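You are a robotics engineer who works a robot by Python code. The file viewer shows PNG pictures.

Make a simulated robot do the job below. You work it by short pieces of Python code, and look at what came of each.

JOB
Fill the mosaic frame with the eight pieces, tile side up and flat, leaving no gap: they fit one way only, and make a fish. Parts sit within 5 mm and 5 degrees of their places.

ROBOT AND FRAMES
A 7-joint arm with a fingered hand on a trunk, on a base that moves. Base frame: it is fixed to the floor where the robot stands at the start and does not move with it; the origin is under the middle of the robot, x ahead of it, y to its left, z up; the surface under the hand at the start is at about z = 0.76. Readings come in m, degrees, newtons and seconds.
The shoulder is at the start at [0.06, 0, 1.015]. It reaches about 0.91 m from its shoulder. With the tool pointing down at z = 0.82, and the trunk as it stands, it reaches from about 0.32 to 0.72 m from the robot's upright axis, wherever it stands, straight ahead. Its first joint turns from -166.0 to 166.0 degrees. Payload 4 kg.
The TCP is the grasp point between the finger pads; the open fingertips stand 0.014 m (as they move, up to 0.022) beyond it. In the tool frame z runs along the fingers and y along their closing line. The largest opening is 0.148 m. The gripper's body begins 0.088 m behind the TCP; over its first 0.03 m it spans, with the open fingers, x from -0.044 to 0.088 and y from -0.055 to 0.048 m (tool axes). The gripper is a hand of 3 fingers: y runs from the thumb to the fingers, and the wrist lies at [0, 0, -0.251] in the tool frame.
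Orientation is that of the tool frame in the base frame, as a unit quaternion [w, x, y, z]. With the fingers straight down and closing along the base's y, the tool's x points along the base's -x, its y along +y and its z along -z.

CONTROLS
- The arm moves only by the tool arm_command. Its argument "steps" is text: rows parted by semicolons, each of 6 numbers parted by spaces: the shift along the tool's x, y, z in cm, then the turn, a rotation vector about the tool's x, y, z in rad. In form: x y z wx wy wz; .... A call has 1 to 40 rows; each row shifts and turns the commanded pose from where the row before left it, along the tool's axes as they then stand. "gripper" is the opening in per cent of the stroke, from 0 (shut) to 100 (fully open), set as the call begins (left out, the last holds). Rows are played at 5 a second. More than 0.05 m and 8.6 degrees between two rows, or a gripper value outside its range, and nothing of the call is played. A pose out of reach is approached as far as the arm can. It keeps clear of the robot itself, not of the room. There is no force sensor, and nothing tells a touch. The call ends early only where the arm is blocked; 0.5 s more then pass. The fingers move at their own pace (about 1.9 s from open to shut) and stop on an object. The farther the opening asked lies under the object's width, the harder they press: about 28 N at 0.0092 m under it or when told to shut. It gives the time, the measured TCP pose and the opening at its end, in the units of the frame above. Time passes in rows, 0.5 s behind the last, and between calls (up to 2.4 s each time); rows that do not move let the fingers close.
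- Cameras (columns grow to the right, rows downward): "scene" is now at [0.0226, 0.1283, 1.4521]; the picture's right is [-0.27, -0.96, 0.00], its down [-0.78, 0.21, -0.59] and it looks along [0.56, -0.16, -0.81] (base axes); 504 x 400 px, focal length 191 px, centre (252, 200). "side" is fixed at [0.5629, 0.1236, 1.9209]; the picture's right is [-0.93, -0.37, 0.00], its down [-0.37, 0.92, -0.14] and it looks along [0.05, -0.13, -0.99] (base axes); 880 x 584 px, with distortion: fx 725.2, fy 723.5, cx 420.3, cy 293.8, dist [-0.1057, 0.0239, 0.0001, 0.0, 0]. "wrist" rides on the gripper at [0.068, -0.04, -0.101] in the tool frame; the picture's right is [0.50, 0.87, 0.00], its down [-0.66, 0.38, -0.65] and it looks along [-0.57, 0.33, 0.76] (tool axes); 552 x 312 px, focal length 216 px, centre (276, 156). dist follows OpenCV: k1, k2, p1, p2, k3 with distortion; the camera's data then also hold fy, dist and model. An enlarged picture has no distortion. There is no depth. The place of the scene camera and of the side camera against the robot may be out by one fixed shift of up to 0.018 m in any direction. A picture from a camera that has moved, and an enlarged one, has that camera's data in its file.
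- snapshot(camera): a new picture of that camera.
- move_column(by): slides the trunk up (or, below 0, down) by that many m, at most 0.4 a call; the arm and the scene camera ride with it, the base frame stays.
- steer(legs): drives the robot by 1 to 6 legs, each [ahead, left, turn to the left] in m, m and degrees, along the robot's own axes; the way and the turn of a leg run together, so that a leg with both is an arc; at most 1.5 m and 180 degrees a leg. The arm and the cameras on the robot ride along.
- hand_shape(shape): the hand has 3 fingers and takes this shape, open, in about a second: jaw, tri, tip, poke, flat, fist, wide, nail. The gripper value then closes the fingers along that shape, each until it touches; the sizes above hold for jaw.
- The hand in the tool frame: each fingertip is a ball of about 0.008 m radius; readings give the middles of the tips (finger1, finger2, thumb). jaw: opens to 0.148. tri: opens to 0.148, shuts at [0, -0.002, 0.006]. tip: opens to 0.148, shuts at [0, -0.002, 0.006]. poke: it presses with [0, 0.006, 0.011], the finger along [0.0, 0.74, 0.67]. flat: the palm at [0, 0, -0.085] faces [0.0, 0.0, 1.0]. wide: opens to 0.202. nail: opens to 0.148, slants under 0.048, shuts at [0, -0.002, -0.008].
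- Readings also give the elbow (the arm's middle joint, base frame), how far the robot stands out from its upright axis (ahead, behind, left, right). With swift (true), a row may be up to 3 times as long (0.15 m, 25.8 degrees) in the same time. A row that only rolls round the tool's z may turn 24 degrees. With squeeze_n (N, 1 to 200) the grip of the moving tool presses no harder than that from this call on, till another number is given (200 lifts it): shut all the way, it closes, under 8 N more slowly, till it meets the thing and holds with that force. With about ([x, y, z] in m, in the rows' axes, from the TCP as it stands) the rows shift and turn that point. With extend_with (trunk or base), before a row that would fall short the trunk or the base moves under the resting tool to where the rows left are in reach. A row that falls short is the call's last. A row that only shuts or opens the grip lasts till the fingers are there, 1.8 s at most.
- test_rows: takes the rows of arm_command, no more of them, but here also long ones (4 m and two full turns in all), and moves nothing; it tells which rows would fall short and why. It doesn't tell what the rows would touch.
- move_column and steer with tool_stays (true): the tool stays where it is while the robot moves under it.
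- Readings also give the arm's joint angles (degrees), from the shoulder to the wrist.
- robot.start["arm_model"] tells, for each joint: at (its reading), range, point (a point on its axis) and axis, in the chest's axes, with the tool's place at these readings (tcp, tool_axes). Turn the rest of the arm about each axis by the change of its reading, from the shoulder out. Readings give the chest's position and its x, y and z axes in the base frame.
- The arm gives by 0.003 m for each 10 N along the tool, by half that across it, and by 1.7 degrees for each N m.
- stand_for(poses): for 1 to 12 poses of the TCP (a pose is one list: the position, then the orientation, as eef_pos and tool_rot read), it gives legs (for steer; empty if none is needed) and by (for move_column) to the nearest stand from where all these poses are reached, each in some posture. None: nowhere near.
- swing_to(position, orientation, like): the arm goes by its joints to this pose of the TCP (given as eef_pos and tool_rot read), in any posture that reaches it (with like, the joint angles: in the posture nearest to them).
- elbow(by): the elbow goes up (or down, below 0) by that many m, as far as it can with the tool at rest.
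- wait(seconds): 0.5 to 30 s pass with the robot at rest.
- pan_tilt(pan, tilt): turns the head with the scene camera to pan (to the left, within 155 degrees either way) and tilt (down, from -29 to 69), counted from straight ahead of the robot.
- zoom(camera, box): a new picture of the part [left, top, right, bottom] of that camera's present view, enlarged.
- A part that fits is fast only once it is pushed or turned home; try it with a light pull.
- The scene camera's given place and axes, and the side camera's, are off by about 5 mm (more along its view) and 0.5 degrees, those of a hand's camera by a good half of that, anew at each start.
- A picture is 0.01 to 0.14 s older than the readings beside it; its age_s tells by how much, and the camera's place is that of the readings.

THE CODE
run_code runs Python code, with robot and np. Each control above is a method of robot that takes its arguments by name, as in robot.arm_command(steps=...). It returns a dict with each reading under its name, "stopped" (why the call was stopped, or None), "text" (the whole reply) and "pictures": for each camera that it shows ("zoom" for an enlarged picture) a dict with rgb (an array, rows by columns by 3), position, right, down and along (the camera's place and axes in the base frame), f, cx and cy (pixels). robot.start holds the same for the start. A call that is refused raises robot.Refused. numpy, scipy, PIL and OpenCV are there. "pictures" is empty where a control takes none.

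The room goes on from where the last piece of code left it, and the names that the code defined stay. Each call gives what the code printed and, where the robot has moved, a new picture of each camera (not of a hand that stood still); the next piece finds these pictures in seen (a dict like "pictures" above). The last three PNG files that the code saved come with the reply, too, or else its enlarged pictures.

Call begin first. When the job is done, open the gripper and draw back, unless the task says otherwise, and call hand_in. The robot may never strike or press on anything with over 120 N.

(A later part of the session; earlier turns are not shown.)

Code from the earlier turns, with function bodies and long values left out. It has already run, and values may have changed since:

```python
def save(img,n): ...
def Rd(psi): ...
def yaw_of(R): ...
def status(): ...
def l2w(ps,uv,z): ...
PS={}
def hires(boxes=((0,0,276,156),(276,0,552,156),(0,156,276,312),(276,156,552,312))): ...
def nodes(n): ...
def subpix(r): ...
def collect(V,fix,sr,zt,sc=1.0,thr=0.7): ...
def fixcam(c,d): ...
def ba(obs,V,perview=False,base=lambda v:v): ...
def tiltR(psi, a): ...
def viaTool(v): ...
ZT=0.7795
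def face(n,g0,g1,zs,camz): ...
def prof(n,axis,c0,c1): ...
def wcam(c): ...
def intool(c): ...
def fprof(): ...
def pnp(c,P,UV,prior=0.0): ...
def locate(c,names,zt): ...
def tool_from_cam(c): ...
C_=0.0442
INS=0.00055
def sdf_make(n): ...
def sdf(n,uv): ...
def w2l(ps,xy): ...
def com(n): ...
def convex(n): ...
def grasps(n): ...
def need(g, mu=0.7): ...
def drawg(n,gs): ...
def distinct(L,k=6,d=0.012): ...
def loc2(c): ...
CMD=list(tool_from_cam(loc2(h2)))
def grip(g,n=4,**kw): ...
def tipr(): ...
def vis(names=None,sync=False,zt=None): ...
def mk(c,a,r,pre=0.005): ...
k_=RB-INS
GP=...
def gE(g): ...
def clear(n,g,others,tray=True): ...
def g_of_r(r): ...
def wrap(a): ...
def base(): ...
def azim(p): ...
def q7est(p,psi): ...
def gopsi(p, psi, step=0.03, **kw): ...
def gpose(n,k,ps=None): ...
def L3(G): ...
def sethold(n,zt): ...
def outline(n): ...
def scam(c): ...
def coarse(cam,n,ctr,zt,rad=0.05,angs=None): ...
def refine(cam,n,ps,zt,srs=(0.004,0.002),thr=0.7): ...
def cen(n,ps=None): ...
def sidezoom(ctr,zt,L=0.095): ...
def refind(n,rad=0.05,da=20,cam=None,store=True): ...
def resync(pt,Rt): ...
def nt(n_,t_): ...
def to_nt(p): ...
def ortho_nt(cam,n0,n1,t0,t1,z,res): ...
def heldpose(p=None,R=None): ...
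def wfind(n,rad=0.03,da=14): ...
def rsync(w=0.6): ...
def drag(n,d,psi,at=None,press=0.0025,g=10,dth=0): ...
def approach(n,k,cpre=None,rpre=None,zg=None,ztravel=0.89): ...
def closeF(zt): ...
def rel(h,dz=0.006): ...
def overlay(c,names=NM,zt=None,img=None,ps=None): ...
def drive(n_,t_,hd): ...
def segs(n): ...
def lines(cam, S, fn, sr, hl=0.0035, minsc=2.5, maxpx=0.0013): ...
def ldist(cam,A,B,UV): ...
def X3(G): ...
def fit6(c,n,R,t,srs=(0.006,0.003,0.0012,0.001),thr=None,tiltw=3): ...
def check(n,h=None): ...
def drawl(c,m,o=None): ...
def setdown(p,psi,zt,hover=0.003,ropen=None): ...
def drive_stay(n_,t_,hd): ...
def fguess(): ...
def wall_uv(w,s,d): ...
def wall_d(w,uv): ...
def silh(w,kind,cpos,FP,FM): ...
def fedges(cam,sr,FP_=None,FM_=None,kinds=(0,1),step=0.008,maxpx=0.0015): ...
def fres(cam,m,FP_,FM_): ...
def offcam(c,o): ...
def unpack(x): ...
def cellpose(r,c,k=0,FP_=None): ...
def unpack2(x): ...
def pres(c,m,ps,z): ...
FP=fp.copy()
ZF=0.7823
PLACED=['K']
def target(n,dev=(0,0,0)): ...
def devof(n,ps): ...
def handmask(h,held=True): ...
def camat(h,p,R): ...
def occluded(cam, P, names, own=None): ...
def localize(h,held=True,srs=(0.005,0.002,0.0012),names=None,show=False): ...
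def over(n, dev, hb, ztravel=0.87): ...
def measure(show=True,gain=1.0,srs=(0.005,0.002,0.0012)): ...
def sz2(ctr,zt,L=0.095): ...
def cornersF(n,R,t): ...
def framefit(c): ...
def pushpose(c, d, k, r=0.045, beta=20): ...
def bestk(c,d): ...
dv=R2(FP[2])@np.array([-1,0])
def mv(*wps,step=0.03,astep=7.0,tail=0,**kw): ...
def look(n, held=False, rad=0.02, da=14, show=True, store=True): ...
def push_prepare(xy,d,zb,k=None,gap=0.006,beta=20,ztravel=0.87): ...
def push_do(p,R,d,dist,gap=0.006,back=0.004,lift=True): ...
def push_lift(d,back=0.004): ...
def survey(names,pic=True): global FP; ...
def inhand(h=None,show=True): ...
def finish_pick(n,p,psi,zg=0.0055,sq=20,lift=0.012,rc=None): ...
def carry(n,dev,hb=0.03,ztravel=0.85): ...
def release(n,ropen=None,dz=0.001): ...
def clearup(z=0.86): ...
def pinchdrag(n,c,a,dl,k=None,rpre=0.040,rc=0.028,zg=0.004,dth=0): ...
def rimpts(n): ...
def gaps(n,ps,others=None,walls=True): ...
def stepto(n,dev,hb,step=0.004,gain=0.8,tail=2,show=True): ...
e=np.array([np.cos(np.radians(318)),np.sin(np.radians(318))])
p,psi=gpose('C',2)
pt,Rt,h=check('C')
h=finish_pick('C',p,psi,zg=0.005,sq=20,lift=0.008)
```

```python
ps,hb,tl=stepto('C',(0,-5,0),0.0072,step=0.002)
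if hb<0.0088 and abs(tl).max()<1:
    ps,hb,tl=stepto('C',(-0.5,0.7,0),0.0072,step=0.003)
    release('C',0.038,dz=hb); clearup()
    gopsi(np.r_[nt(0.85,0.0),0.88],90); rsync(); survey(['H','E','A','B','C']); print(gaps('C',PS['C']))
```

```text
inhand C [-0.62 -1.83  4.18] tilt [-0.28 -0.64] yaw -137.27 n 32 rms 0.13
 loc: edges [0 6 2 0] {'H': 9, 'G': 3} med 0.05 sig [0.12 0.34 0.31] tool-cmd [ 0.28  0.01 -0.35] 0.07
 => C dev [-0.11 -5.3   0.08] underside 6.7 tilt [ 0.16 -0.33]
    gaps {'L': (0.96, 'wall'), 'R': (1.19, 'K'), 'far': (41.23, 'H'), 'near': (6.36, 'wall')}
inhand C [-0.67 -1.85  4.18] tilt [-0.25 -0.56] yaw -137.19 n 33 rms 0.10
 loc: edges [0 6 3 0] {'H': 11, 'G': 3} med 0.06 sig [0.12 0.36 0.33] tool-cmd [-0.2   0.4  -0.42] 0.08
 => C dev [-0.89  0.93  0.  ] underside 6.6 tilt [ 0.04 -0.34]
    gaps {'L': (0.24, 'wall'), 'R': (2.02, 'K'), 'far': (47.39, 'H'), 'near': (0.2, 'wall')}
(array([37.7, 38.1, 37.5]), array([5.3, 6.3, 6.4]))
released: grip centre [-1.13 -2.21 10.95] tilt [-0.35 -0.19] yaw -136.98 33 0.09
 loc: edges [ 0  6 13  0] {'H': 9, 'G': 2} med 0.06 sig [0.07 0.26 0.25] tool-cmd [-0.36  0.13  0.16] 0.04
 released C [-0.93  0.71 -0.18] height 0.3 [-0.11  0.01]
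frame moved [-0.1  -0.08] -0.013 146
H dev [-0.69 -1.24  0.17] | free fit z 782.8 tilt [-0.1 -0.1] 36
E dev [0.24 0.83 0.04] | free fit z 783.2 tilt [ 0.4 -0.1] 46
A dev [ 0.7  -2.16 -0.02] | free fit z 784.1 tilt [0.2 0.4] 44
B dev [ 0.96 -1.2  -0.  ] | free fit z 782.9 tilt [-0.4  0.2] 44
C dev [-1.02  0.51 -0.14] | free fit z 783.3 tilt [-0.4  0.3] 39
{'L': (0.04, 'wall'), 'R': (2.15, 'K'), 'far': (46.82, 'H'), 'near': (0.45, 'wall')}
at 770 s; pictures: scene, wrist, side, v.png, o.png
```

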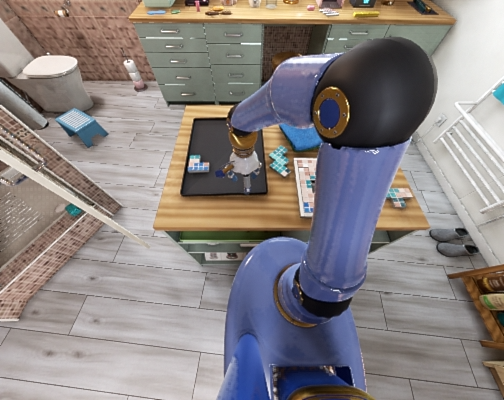

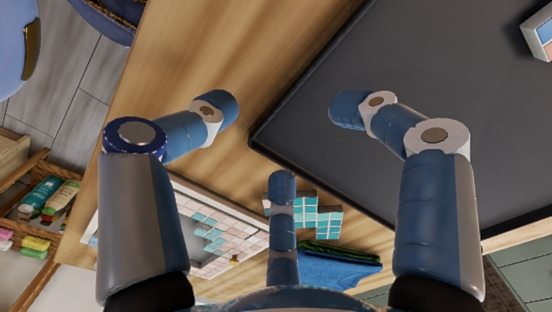

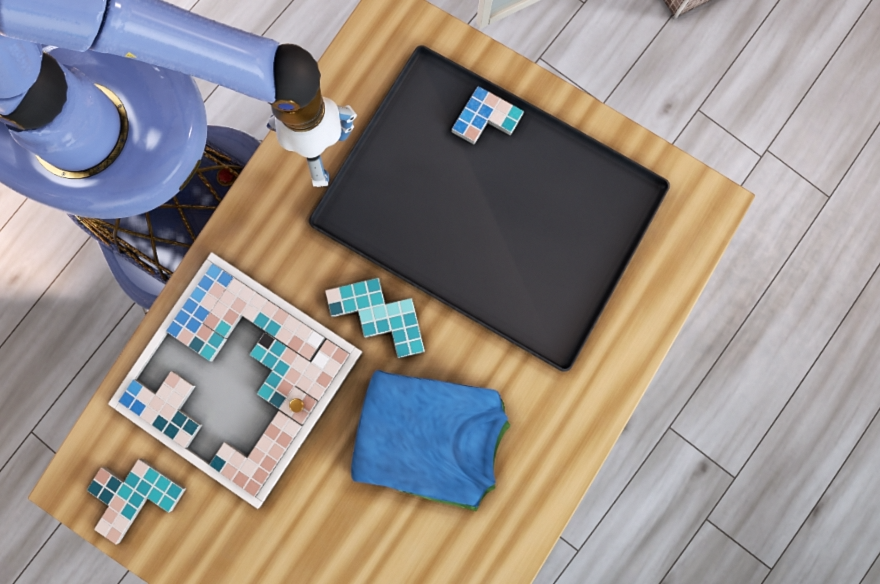

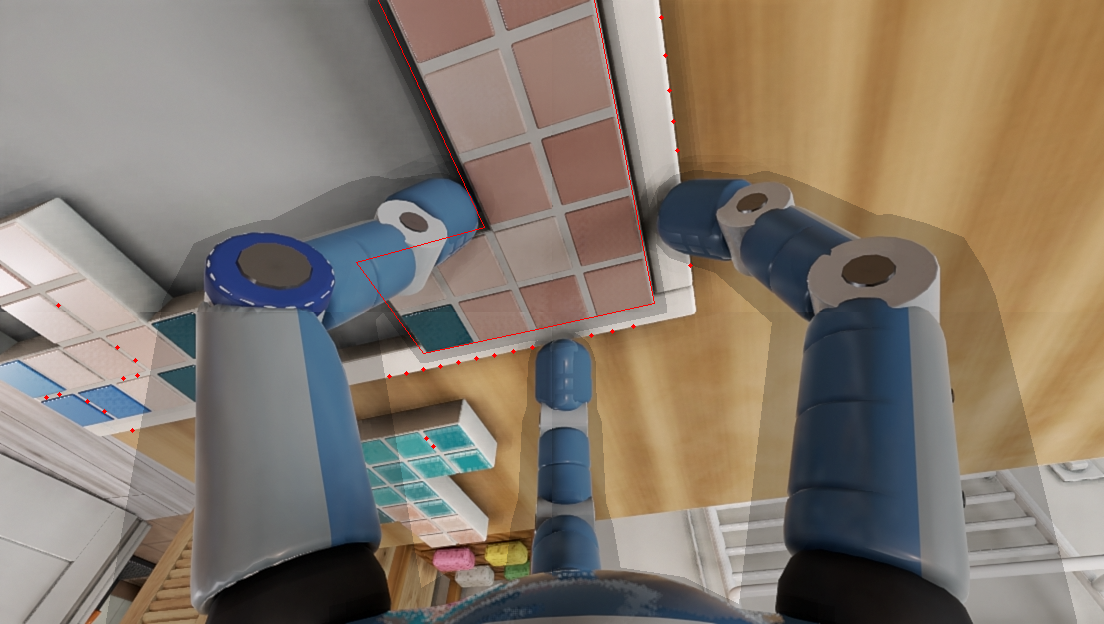

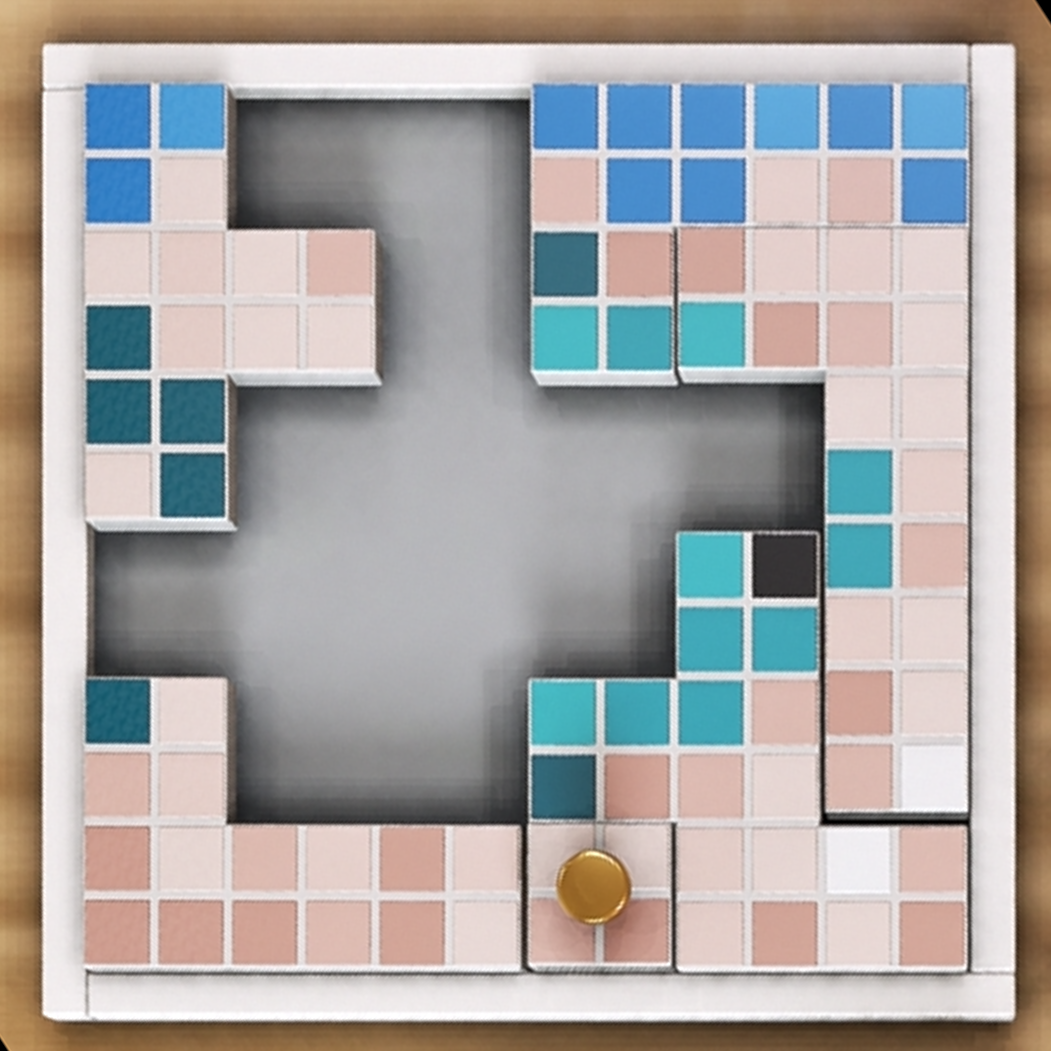

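```python
PLACED.append('C')
cp=l2w(PS['H'],np.array([2*C_-INS,0.058]),0)[:2]; print(w2l(FP,cp)*1000)
PP=push_prepare(cp,dv,ZF-0.010,gap=0.005,beta=16,ztravel=0.86); h=hires(); p,R=localize(h,held=False,show=True); CMD[0]=p; status()
push_do(*PP,0.001,gap=0.005,lift=False); f=look('H',rad=0.005,da=2)
```

```text
[57.24231301 43.43642411]
finger 2 psi 79
(array([45.7, 46.2, 44.6]), array([6.1, 5.3, 6.7]))
 loc: edges [ 7  8 28  0] {'K': 2, 'H': 30, 'E': 17, 'C': 23, 'G': 28} med 0.12 sig [0.04 0.05 0.05] tool-cmd [ 0.36  0.71 -1.09] 0.17
p [0.9165 0.2875 0.8206] yaw 78.97 tilt [-15.21   2.76] open 0.0754 q [50.8, 25.4, 8.5, 119.1, 16.8, 25.2, -57.1] base [1.2738, -0.0537, 170.1] t 775.2
down [0.4 0.2 1.2]
end [ 0.1 -0.5  0.8] (array([45.7, 46.2, 45.6]), array([6.1, 5.3, 5. ]))
 loc: edges [ 7  4 22  0] {'K': 2, 'E': 13, 'C': 21, 'G': 24} med 0.07 sig [0.07 0.11 0.07] tool-cmd [ 0.11 -0.58  0.05] 0.19
H dev [-0.35  1.53 -0.34] z 782.6 tilt [0.02 0.07] 32
at 777 s; pictures: scene, wrist, side, v.png
```

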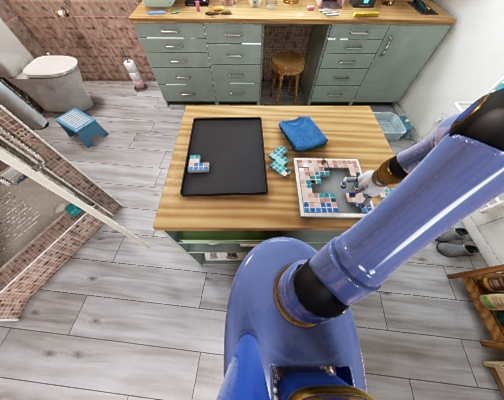

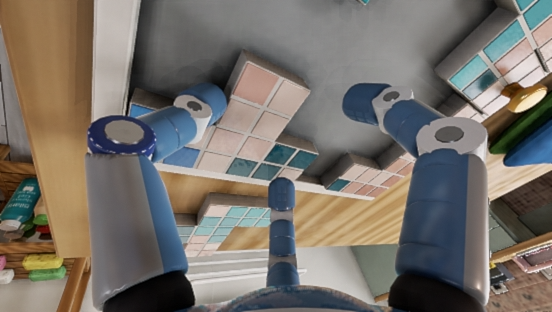

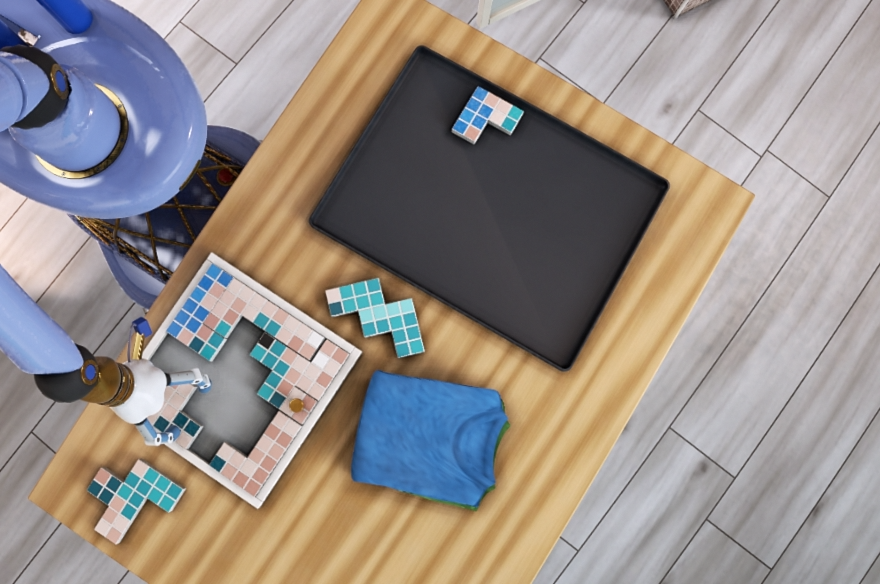

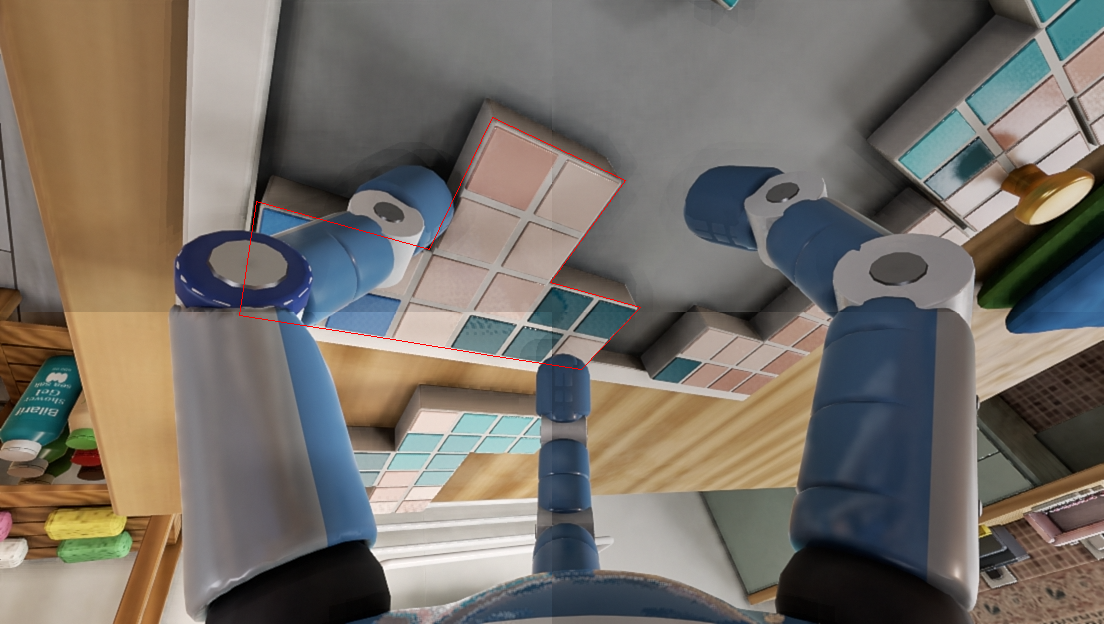

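```python
import inspect
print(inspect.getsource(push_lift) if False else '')
push_lift(dv)
gopsi(np.r_[nt(0.85,0.0),0.88],90); rsync()
status()
survey(['H','E','A','B','C'])
```

```text
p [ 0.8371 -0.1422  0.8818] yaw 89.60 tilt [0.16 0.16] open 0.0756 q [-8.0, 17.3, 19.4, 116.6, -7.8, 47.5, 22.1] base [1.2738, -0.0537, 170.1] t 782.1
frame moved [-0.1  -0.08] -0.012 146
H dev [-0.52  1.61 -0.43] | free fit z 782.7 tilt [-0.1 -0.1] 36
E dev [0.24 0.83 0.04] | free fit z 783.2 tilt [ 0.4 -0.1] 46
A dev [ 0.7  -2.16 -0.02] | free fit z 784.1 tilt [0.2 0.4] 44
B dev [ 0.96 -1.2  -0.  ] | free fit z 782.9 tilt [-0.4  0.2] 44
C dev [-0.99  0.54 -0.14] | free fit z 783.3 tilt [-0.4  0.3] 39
at 782 s; pictures: scene, wrist, side, o.png
```

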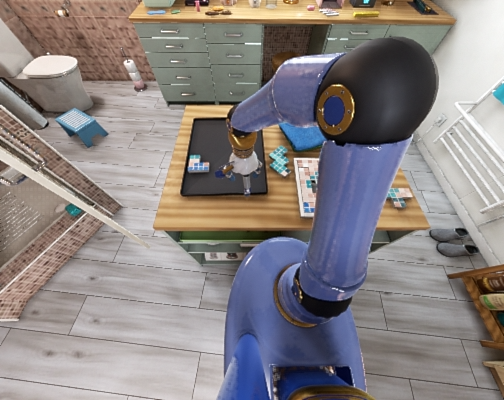

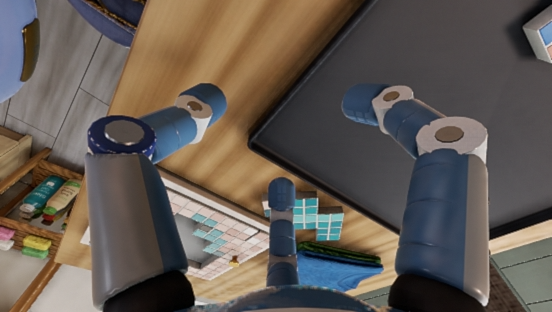

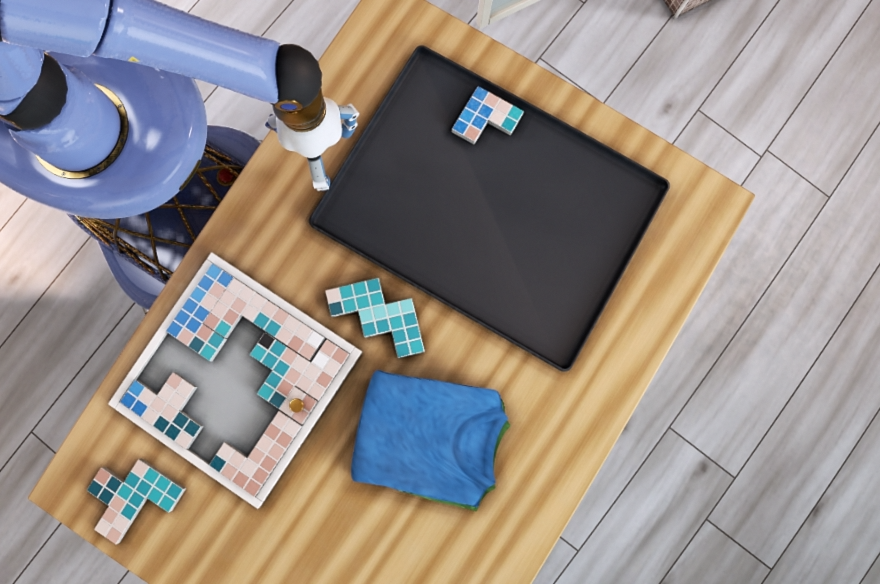

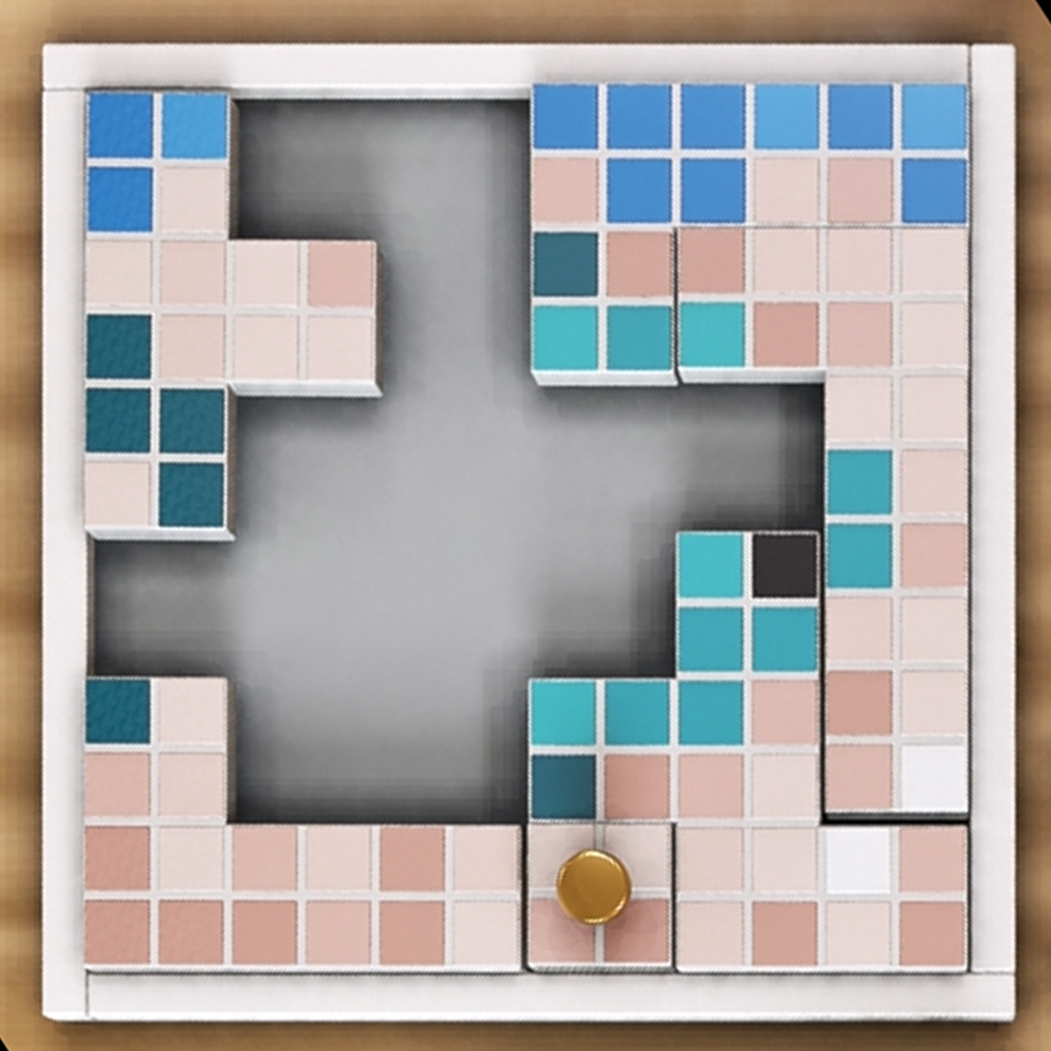

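```python
drive(1.268,0.08,170); rsync(1.0); status()
refind('D',0.02,6)
print(clear('D',GP['D'],[]))
g0=GP['D']; GP['D']=mk([0.007,0.0221],60,0.033,0.007)
print(clear('D',GP['D'],[]),[ (gpose('D',k),q7est(*gpose('D',k))) for k in range(3)])
GP['D']=g0
print([ (gpose('D',k),q7est(*gpose('D',k))) for k in range(3)])
img=sidezoom(cen('D'),ZT,0.12); save(img['rgb'],'v.png')
```

```text
base nt [1.269 0.082] 170.1 tool-cmd [-1.8 -1.3  0.2] [0.473, 0.325, 0.33, 0.288]
p [ 0.8269 -0.2205  0.8813] yaw 90.00 tilt [0.16 0.  ] open 0.0756 q [-7.8, 17.4, 19.5, 116.6, -7.7, 47.4, 21.5] base [1.265, -0.1309, 170.1] t 783.5
D score 0.88 nodes 5 rms 0.05 centre [ 633.9 -327.2] ang -8.59 moved [-0. -0.] -0.01
[('rim', np.float64(-15.9)), ('rim', np.float64(57.0)), ('rim', np.float64(37.0))]
[('rim', np.float64(59.6)), ('rim', np.float64(123.8)), ('rim', np.float64(59.1))] [((array([ 0.65512203, -0.28528622]), np.float64(-68.58905089326771)), np.float64(172.7946461444484)), ((array([ 0.65512203, -0.28528622]), np.float64(171.4109491067323)), np.float64(-67.2053538555516)), ((array([ 0.65512203, -0.28528622]), np.float64(51.41094910673229)), np.float64(52.79464614444839))]
[((array([ 0.64253221, -0.33885909]), np.float64(-23.58905089326771)), np.float64(132.06291240690234)), ((array([ 0.64253221, -0.33885909]), np.float64(-143.5890508932677)), np.float64(-107.93708759309763)), ((array([ 0.64253221, -0.33885909]), np.float64(96.41094910673229)), np.float64(12.062912406902342))]
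at 784 s; pictures: scene, wrist, side, v.png
```

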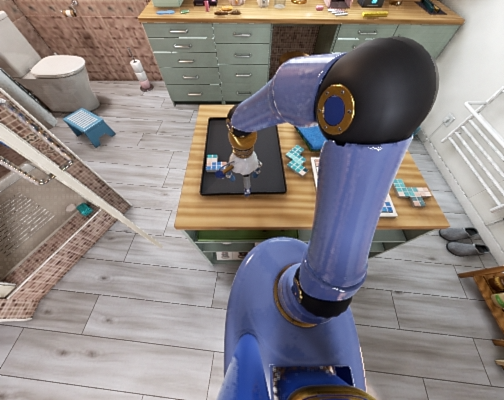

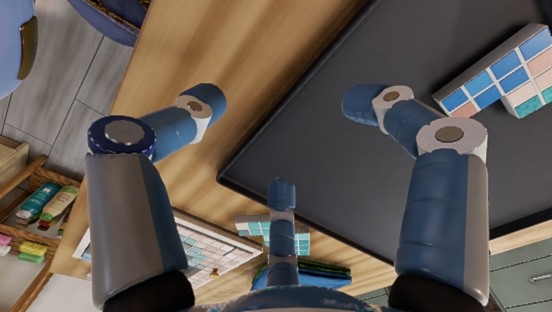

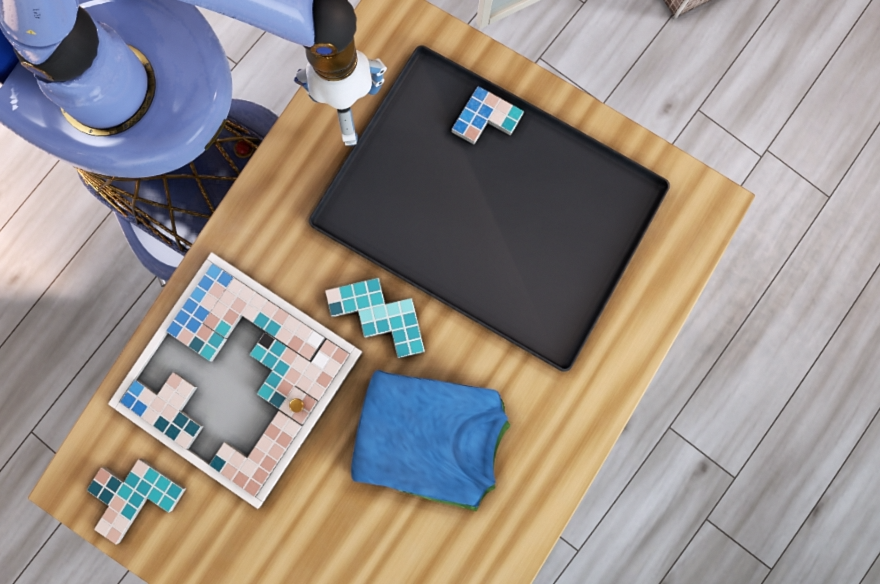

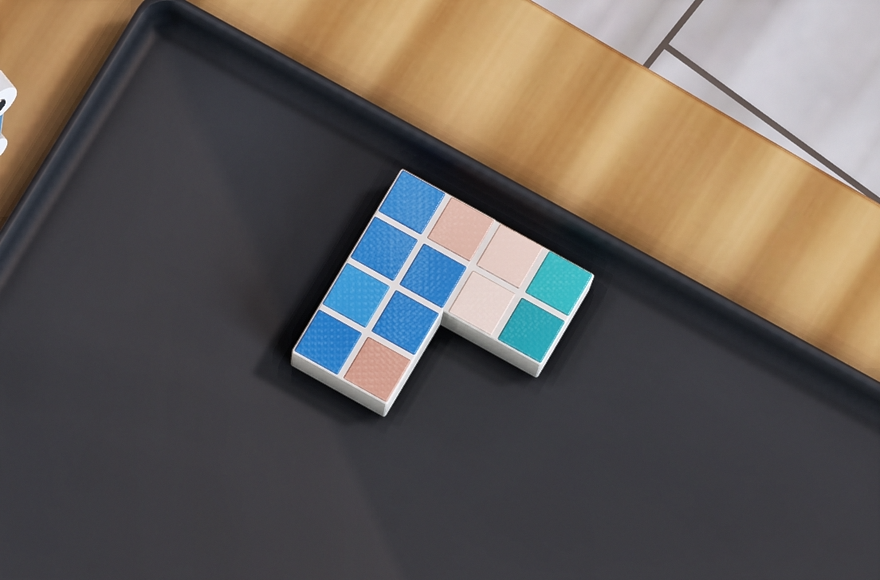

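```python
pinchdrag('D',[0.007,0.0221],60,[-0.032,0])
status()
```

```text
check D k 24 rms 0.13 tool-cmd [ 1.57 -0.95  0.18] yaw -0.25 tilt [-0.59 -0.47]
(array([40.1, 40.3, 40.1]), array([6.6, 4.9, 6.9])) [-22.1, 50.7, 7.8, 72.6, -7.0, 57.1, 59.4]
check D k 24 rms 0.10 tool-cmd [-0.01  0.06  1.2 ] yaw 0.24 tilt [-0.37 -0.5 ]
inhand D [-0.01 -0.05  5.2 ] tilt [ 0.62 -0.02] yaw -119.76 n 24 rms 0.10
(array([30.4, 20.6, 30.7]), array([5.6, 2.6, 5.8]))
inhand D [-2.07  1.68  5.33] tilt [ 0.63 -0.03] yaw -118.36 n 26 rms 0.18
(array([31.3, 18.1, 29.6]), array([6.6, 1.8, 6.5]))
D score 0.45 nodes 2 rms 0.02 centre [ 636.9 -292. ] ang -8.26 moved [-0.7  0.3] 1.73
[('rim', np.float64(19.2)), ('rim', np.float64(92.5)), ('rim', np.float64(70.8))]
p [ 0.6584 -0.2513  0.8605] yaw 51.85 tilt [ 0.05 -0.1 ] open 0.0804 q [-18.8, 44.2, 7.9, 74.1, -6.0, 62.1, 55.3] base [1.2651, -0.1306, 170.1] t 798.1
at 798 s; pictures: scene, wrist, side, v2.png, v.png
```

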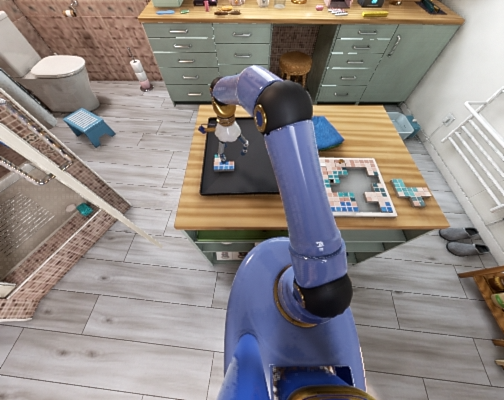

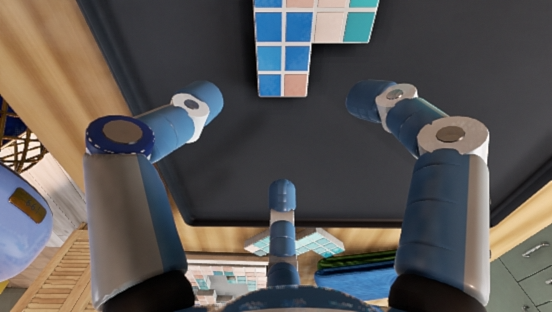

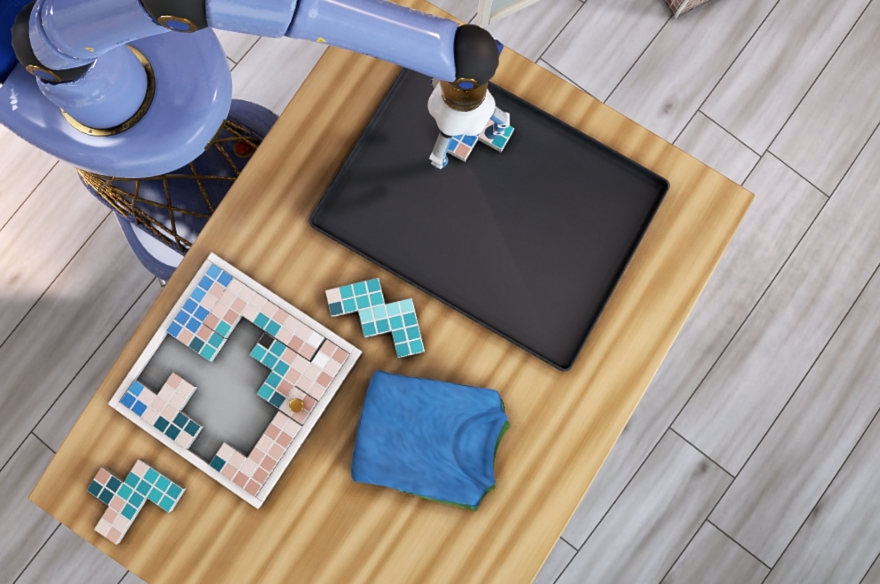

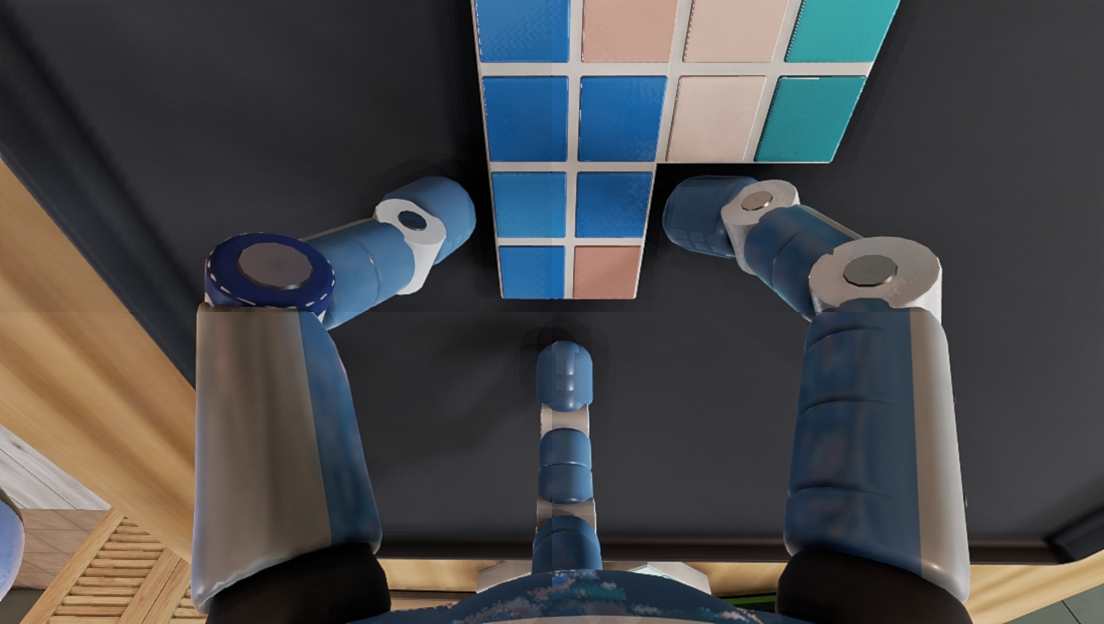

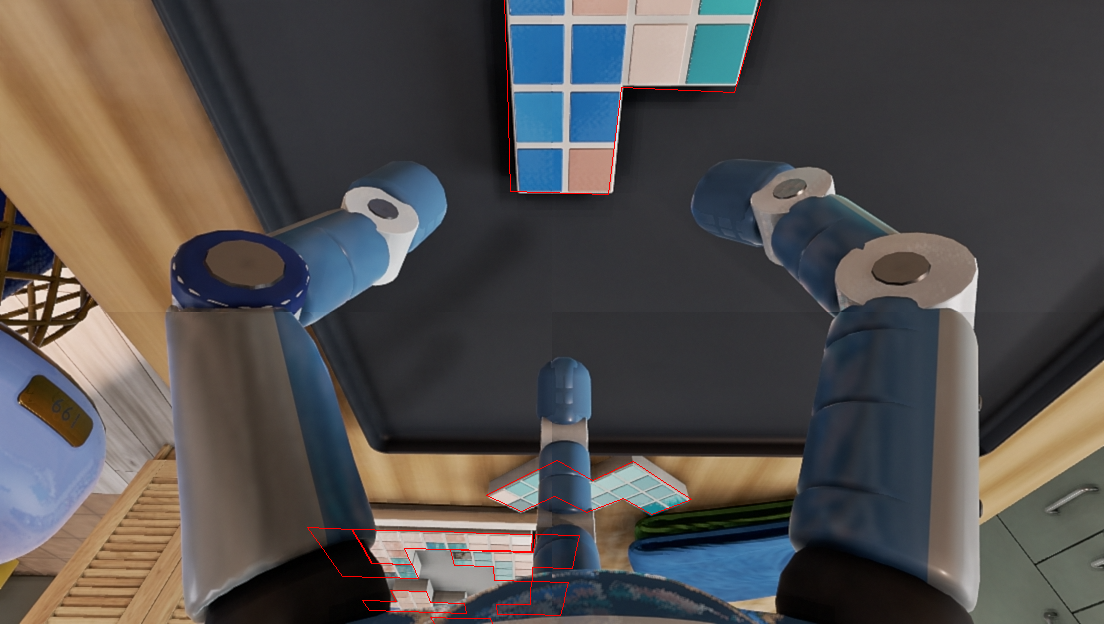

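```python
p,psi=gpose('D',2); gopsi(np.r_[p,0.86],psi); rsync()
h=wfind('D',0.01,5)
p,psi,h=approach('D',2,ztravel=0.86)
save(overlay(h),'v.png')
```

```text
D score 0.84 nodes 5 rms 0.10 centre [ 637.1 -292.1] ang -8.18 moved [-0.5  0.2] 1.81
check D k 31 rms 0.16 tool-cmd [1.41 0.1  0.11] yaw -0.44 tilt [-0.05 -0.28]
(array([41.4, 39.7, 41.1]), array([6.5, 6.5, 6.1])) [-18.2, 54.3, 18.4, 67.8, -16.8, 60.4, 20.9]
at 803 s; pictures: scene, wrist, side, v.png
```

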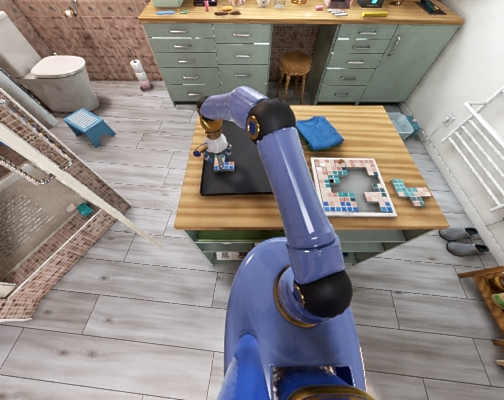

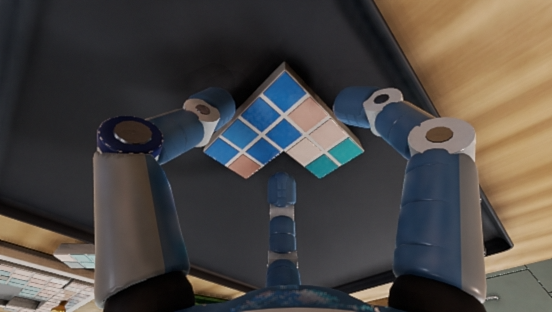

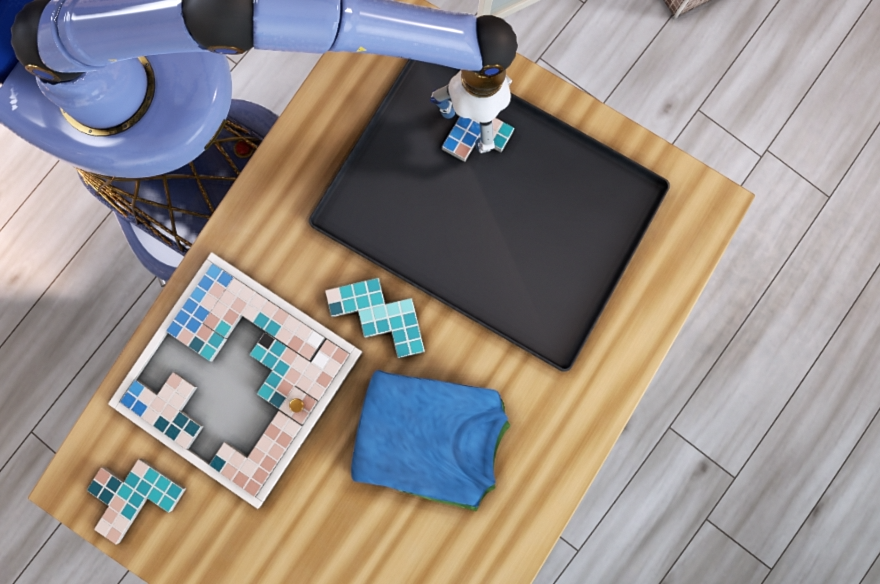

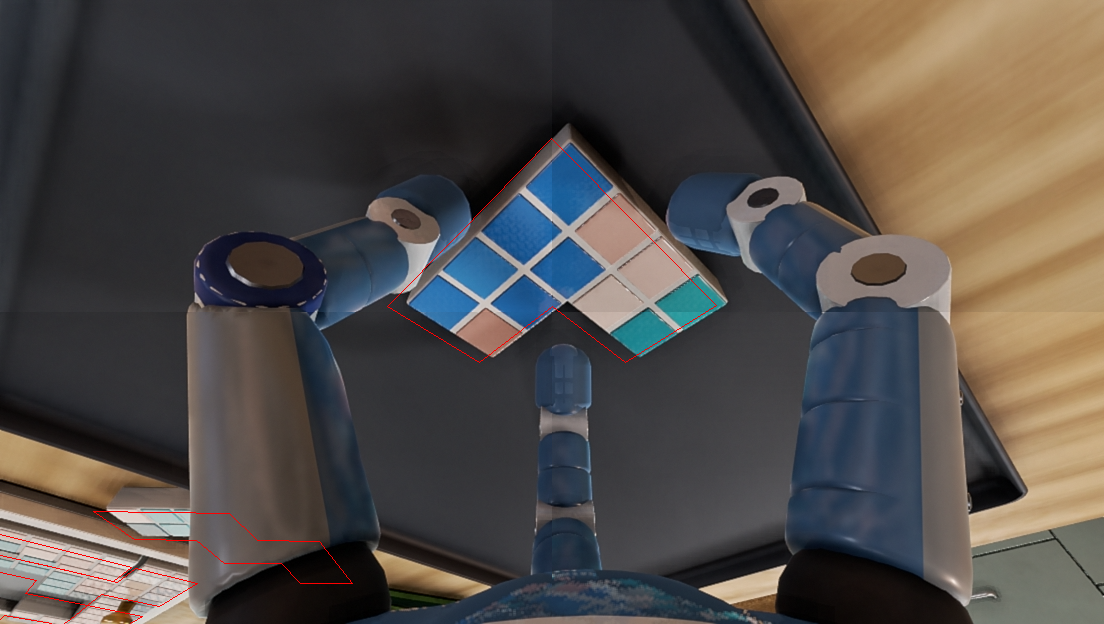

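```python
h=finish_pick('D',p,psi,zg=0.005,sq=20,lift=0.008)
save(h['rgb'],'v.png'); status()
```

```text
check D k 30 rms 0.18 tool-cmd [-0.91 -0.34  0.05] yaw 0.08 tilt [-0.08 -0.28]
inhand D [-0.25 -0.96  5.05] tilt [0.27 0.11] yaw -74.92 n 30 rms 0.18
(array([31. , 32.8, 32.5]), array([4.9, 4.9, 5.3]))
inhand D [-0.77  0.35  4.69] tilt [0.13 0.07] yaw -75.10 n 30 rms 0.14
inhand D [-0.8   0.33  4.68] tilt [-0.    0.03] yaw -75.02 n 30 rms 0.16
(array([31. , 32.8, 31.4]), array([4.9, 4.9, 5.1]))
inhand D [-0.8   0.65  4.75] tilt [0.17 0.18] yaw -74.87 n 30 rms 0.15
p [ 0.6452 -0.3047  0.7919] yaw 97.22 tilt [ 0.02 -0.32] open 0.0509 q [-18.4, 55.7, 18.2, 67.1, -17.0, 59.6, 20.3] base [1.2651, -0.1306, 170.1] t 811.7
at 812 s; pictures: scene, wrist, side, v.png
```

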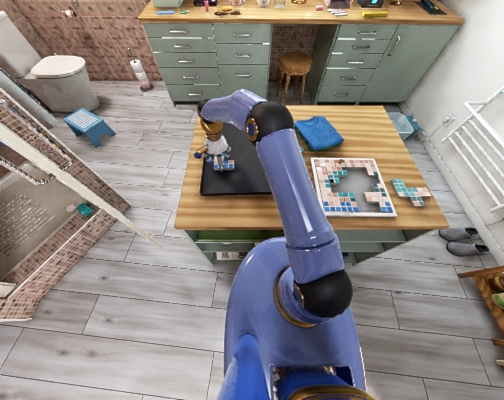

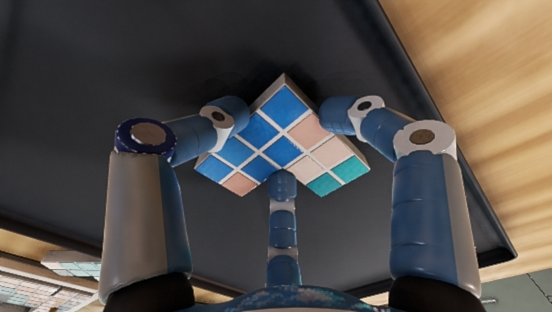

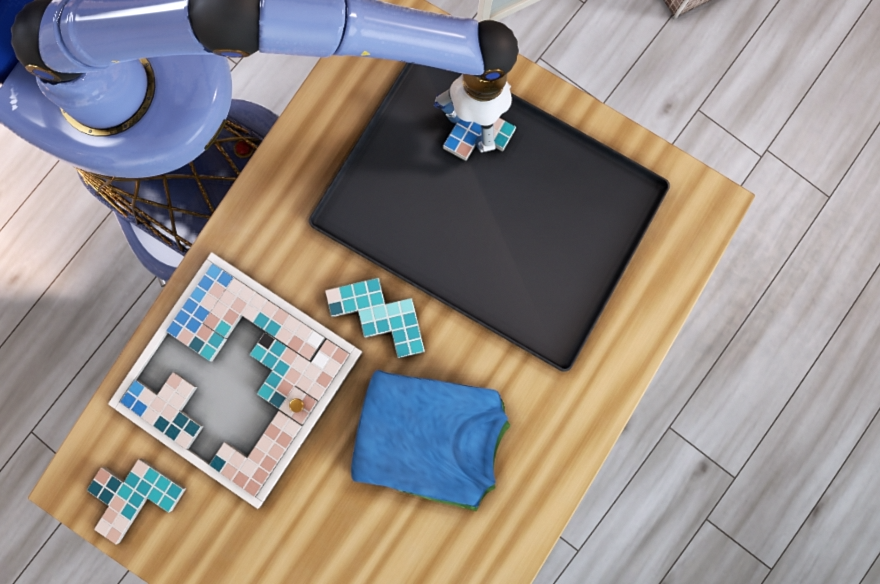

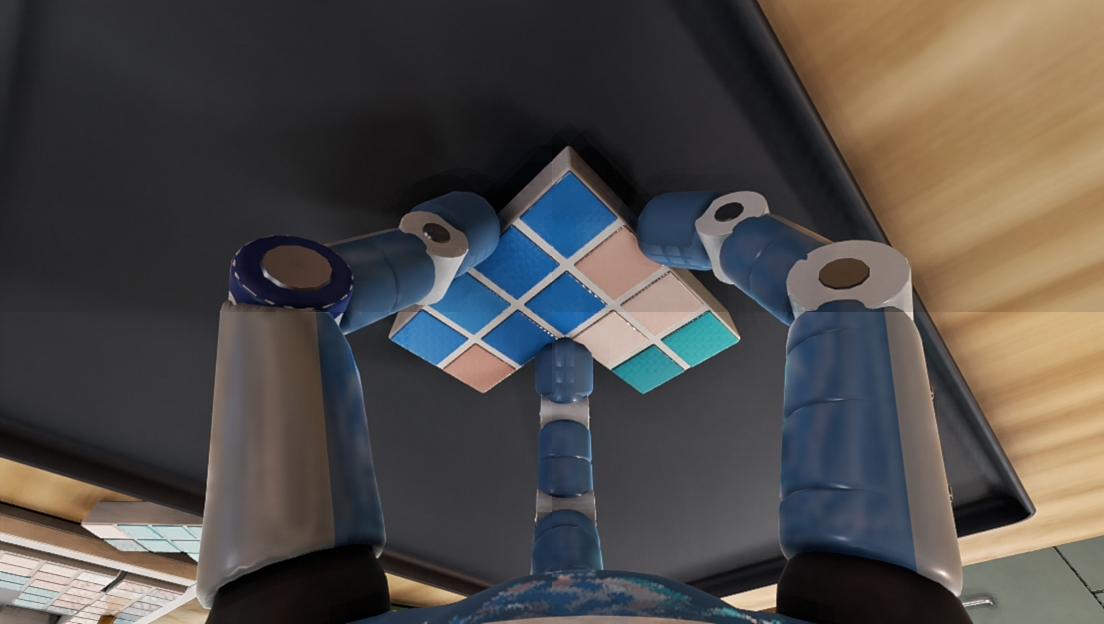

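```python
for dev in [(0,0,0),(0.3,1.0,-0.2),(0.3,1.4,-0.2),(0.3,1.8,-0.2)]:
    print(dev,gaps('D',target('D',dev)))
p,R=over('D',(0.3,1.4,-0.2),0.03); print(p,yaw_of(R),to_nt(p[:2]),np.linalg.norm(p[:2]-np.array([1.2651,-0.1306])),q7est(p,yaw_of(R)))
carry('D',(0.3,1.4,-0.2),hb=0.03)
o=measure(); print(gaps('D',o[0]))
```

```text
(0, 0, 0) {'L': (1.13, 'H'), 'R': (2.16, 'B'), 'far': (1.14, 'wall'), 'near': (1.63, 'H')}
(0.3, 1.0, -0.2) {'L': (1.53, 'H'), 'R': (1.74, 'B'), 'far': (1.96, 'wall'), 'near': (1.88, 'H')}
(0.3, 1.4, -0.2) {'L': (1.53, 'H'), 'R': (1.74, 'B'), 'far': (2.36, 'wall'), 'near': (1.48, 'H')}
(0.3, 1.8, -0.2) {'L': (1.33, 'H'), 'R': (1.74, 'B'), 'far': (2.76, 'wall'), 'near': (1.08, 'H')}
[0.95342864 0.22895068 0.81704678] 93.76552578103 [0.90189505 0.38474656] 0.4758316148160764 -52.845612930330304
inhand D [-0.8   0.67  4.71] tilt [0.17 0.14] yaw -74.94 n 31 rms 0.17
inhand D [-0.91  1.02  4.63] tilt [0.2 0.3] yaw -75.28 n 29 rms 0.12
p [0.9503 0.229  0.818 ] yaw 93.81 tilt [-0.07 -0.25] open 0.0511 q [52.6, 29.5, 10.6, 110.5, -7.6, 40.7, -51.6] base [1.2651, -0.1306, 170.1] t 821.0
inhand D [-0.96  1.07  4.65] tilt [0.2  0.32] yaw -75.15 n 29 rms 0.13
 loc: edges [ 4  5 18  0] {'H': 3, 'E': 6, 'A': 28, 'B': 18, 'C': 24, 'G': 16} med 0.09 sig [0.04 0.03 0.06] tool-cmd [-0.24  0.28 -0.51] 0.47
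 => D dev [0.39 3.56 0.25] underside 30.0 tilt [-0.15 -0.08]
{'L': (-0.83, 'H'), 'R': (1.58, 'B'), 'far': (4.54, 'wall'), 'near': (-1.08, 'H')}
at 821 s; pictures: scene, wrist, side, v.png
```

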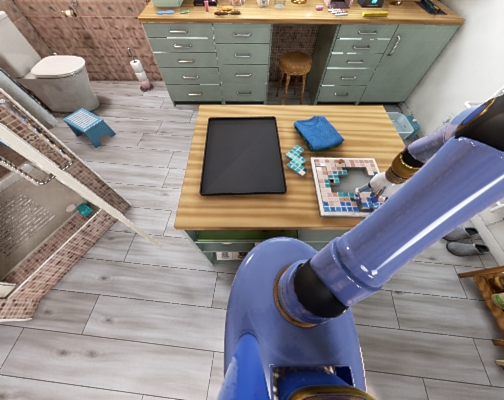

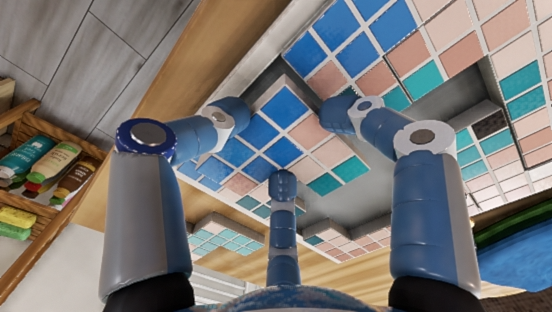

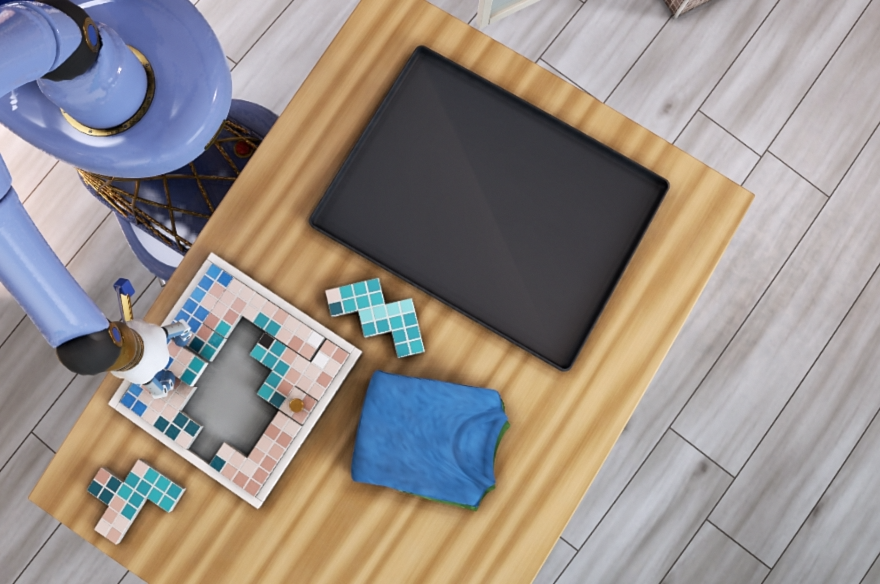

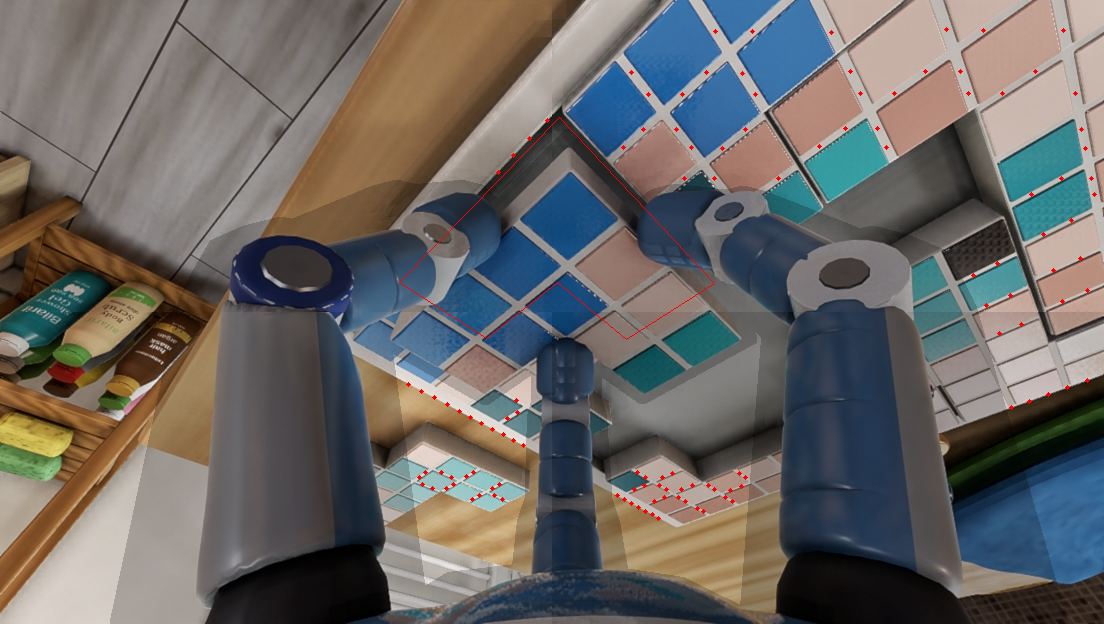

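```python
dvD=(0.3,1.6,-0.2)
o=stepto('D',dvD,0.023)
o=stepto('D',dvD,0.018)
status()
```

```text
inhand D [-0.95  1.06  4.63] tilt [0.19 0.32] yaw -75.15 n 29 rms 0.14
 loc: edges [ 4  4 18  0] {'H': 8, 'E': 9, 'A': 21, 'B': 16, 'C': 21, 'G': 14} med 0.11 sig [0.04 0.03 0.06] tool-cmd [ 0.11 -0.   -0.02] -0.08
 => D dev [ 0.27  1.45 -0.27] underside 23.0 tilt [-0.17 -0.06]
    gaps {'L': (1.54, 'H'), 'R': (1.72, 'B'), 'far': (2.35, 'wall'), 'near': (1.5, 'H')}
inhand D [-0.94  1.14  4.76] tilt [ 0.23 -0.11] yaw -75.01 n 29 rms 0.14
 loc: edges [ 4  4 18  0] {'H': 10, 'E': 11, 'A': 17, 'B': 16, 'C': 19, 'G': 14} med 0.11 sig [0.04 0.03 0.06] tool-cmd [-0.11  0.04  0.24] -0.08
 => D dev [ 0.26  1.78 -0.42] underside 18.3 tilt [ 0.7  -0.13]
    gaps {'L': (1.52, 'H'), 'R': (1.64, 'B'), 'far': (2.54, 'wall'), 'near': (1.3, 'H')}
p [0.9528 0.2297 0.8048] yaw 93.40 tilt [-0.65 -0.02] open 0.0503 q [52.8, 30.6, 10.4, 111.3, -7.5, 38.5, -51.5] base [1.2651, -0.1306, 170.1] t 823.5
at 823 s; pictures: scene, wrist, side, v.png
```

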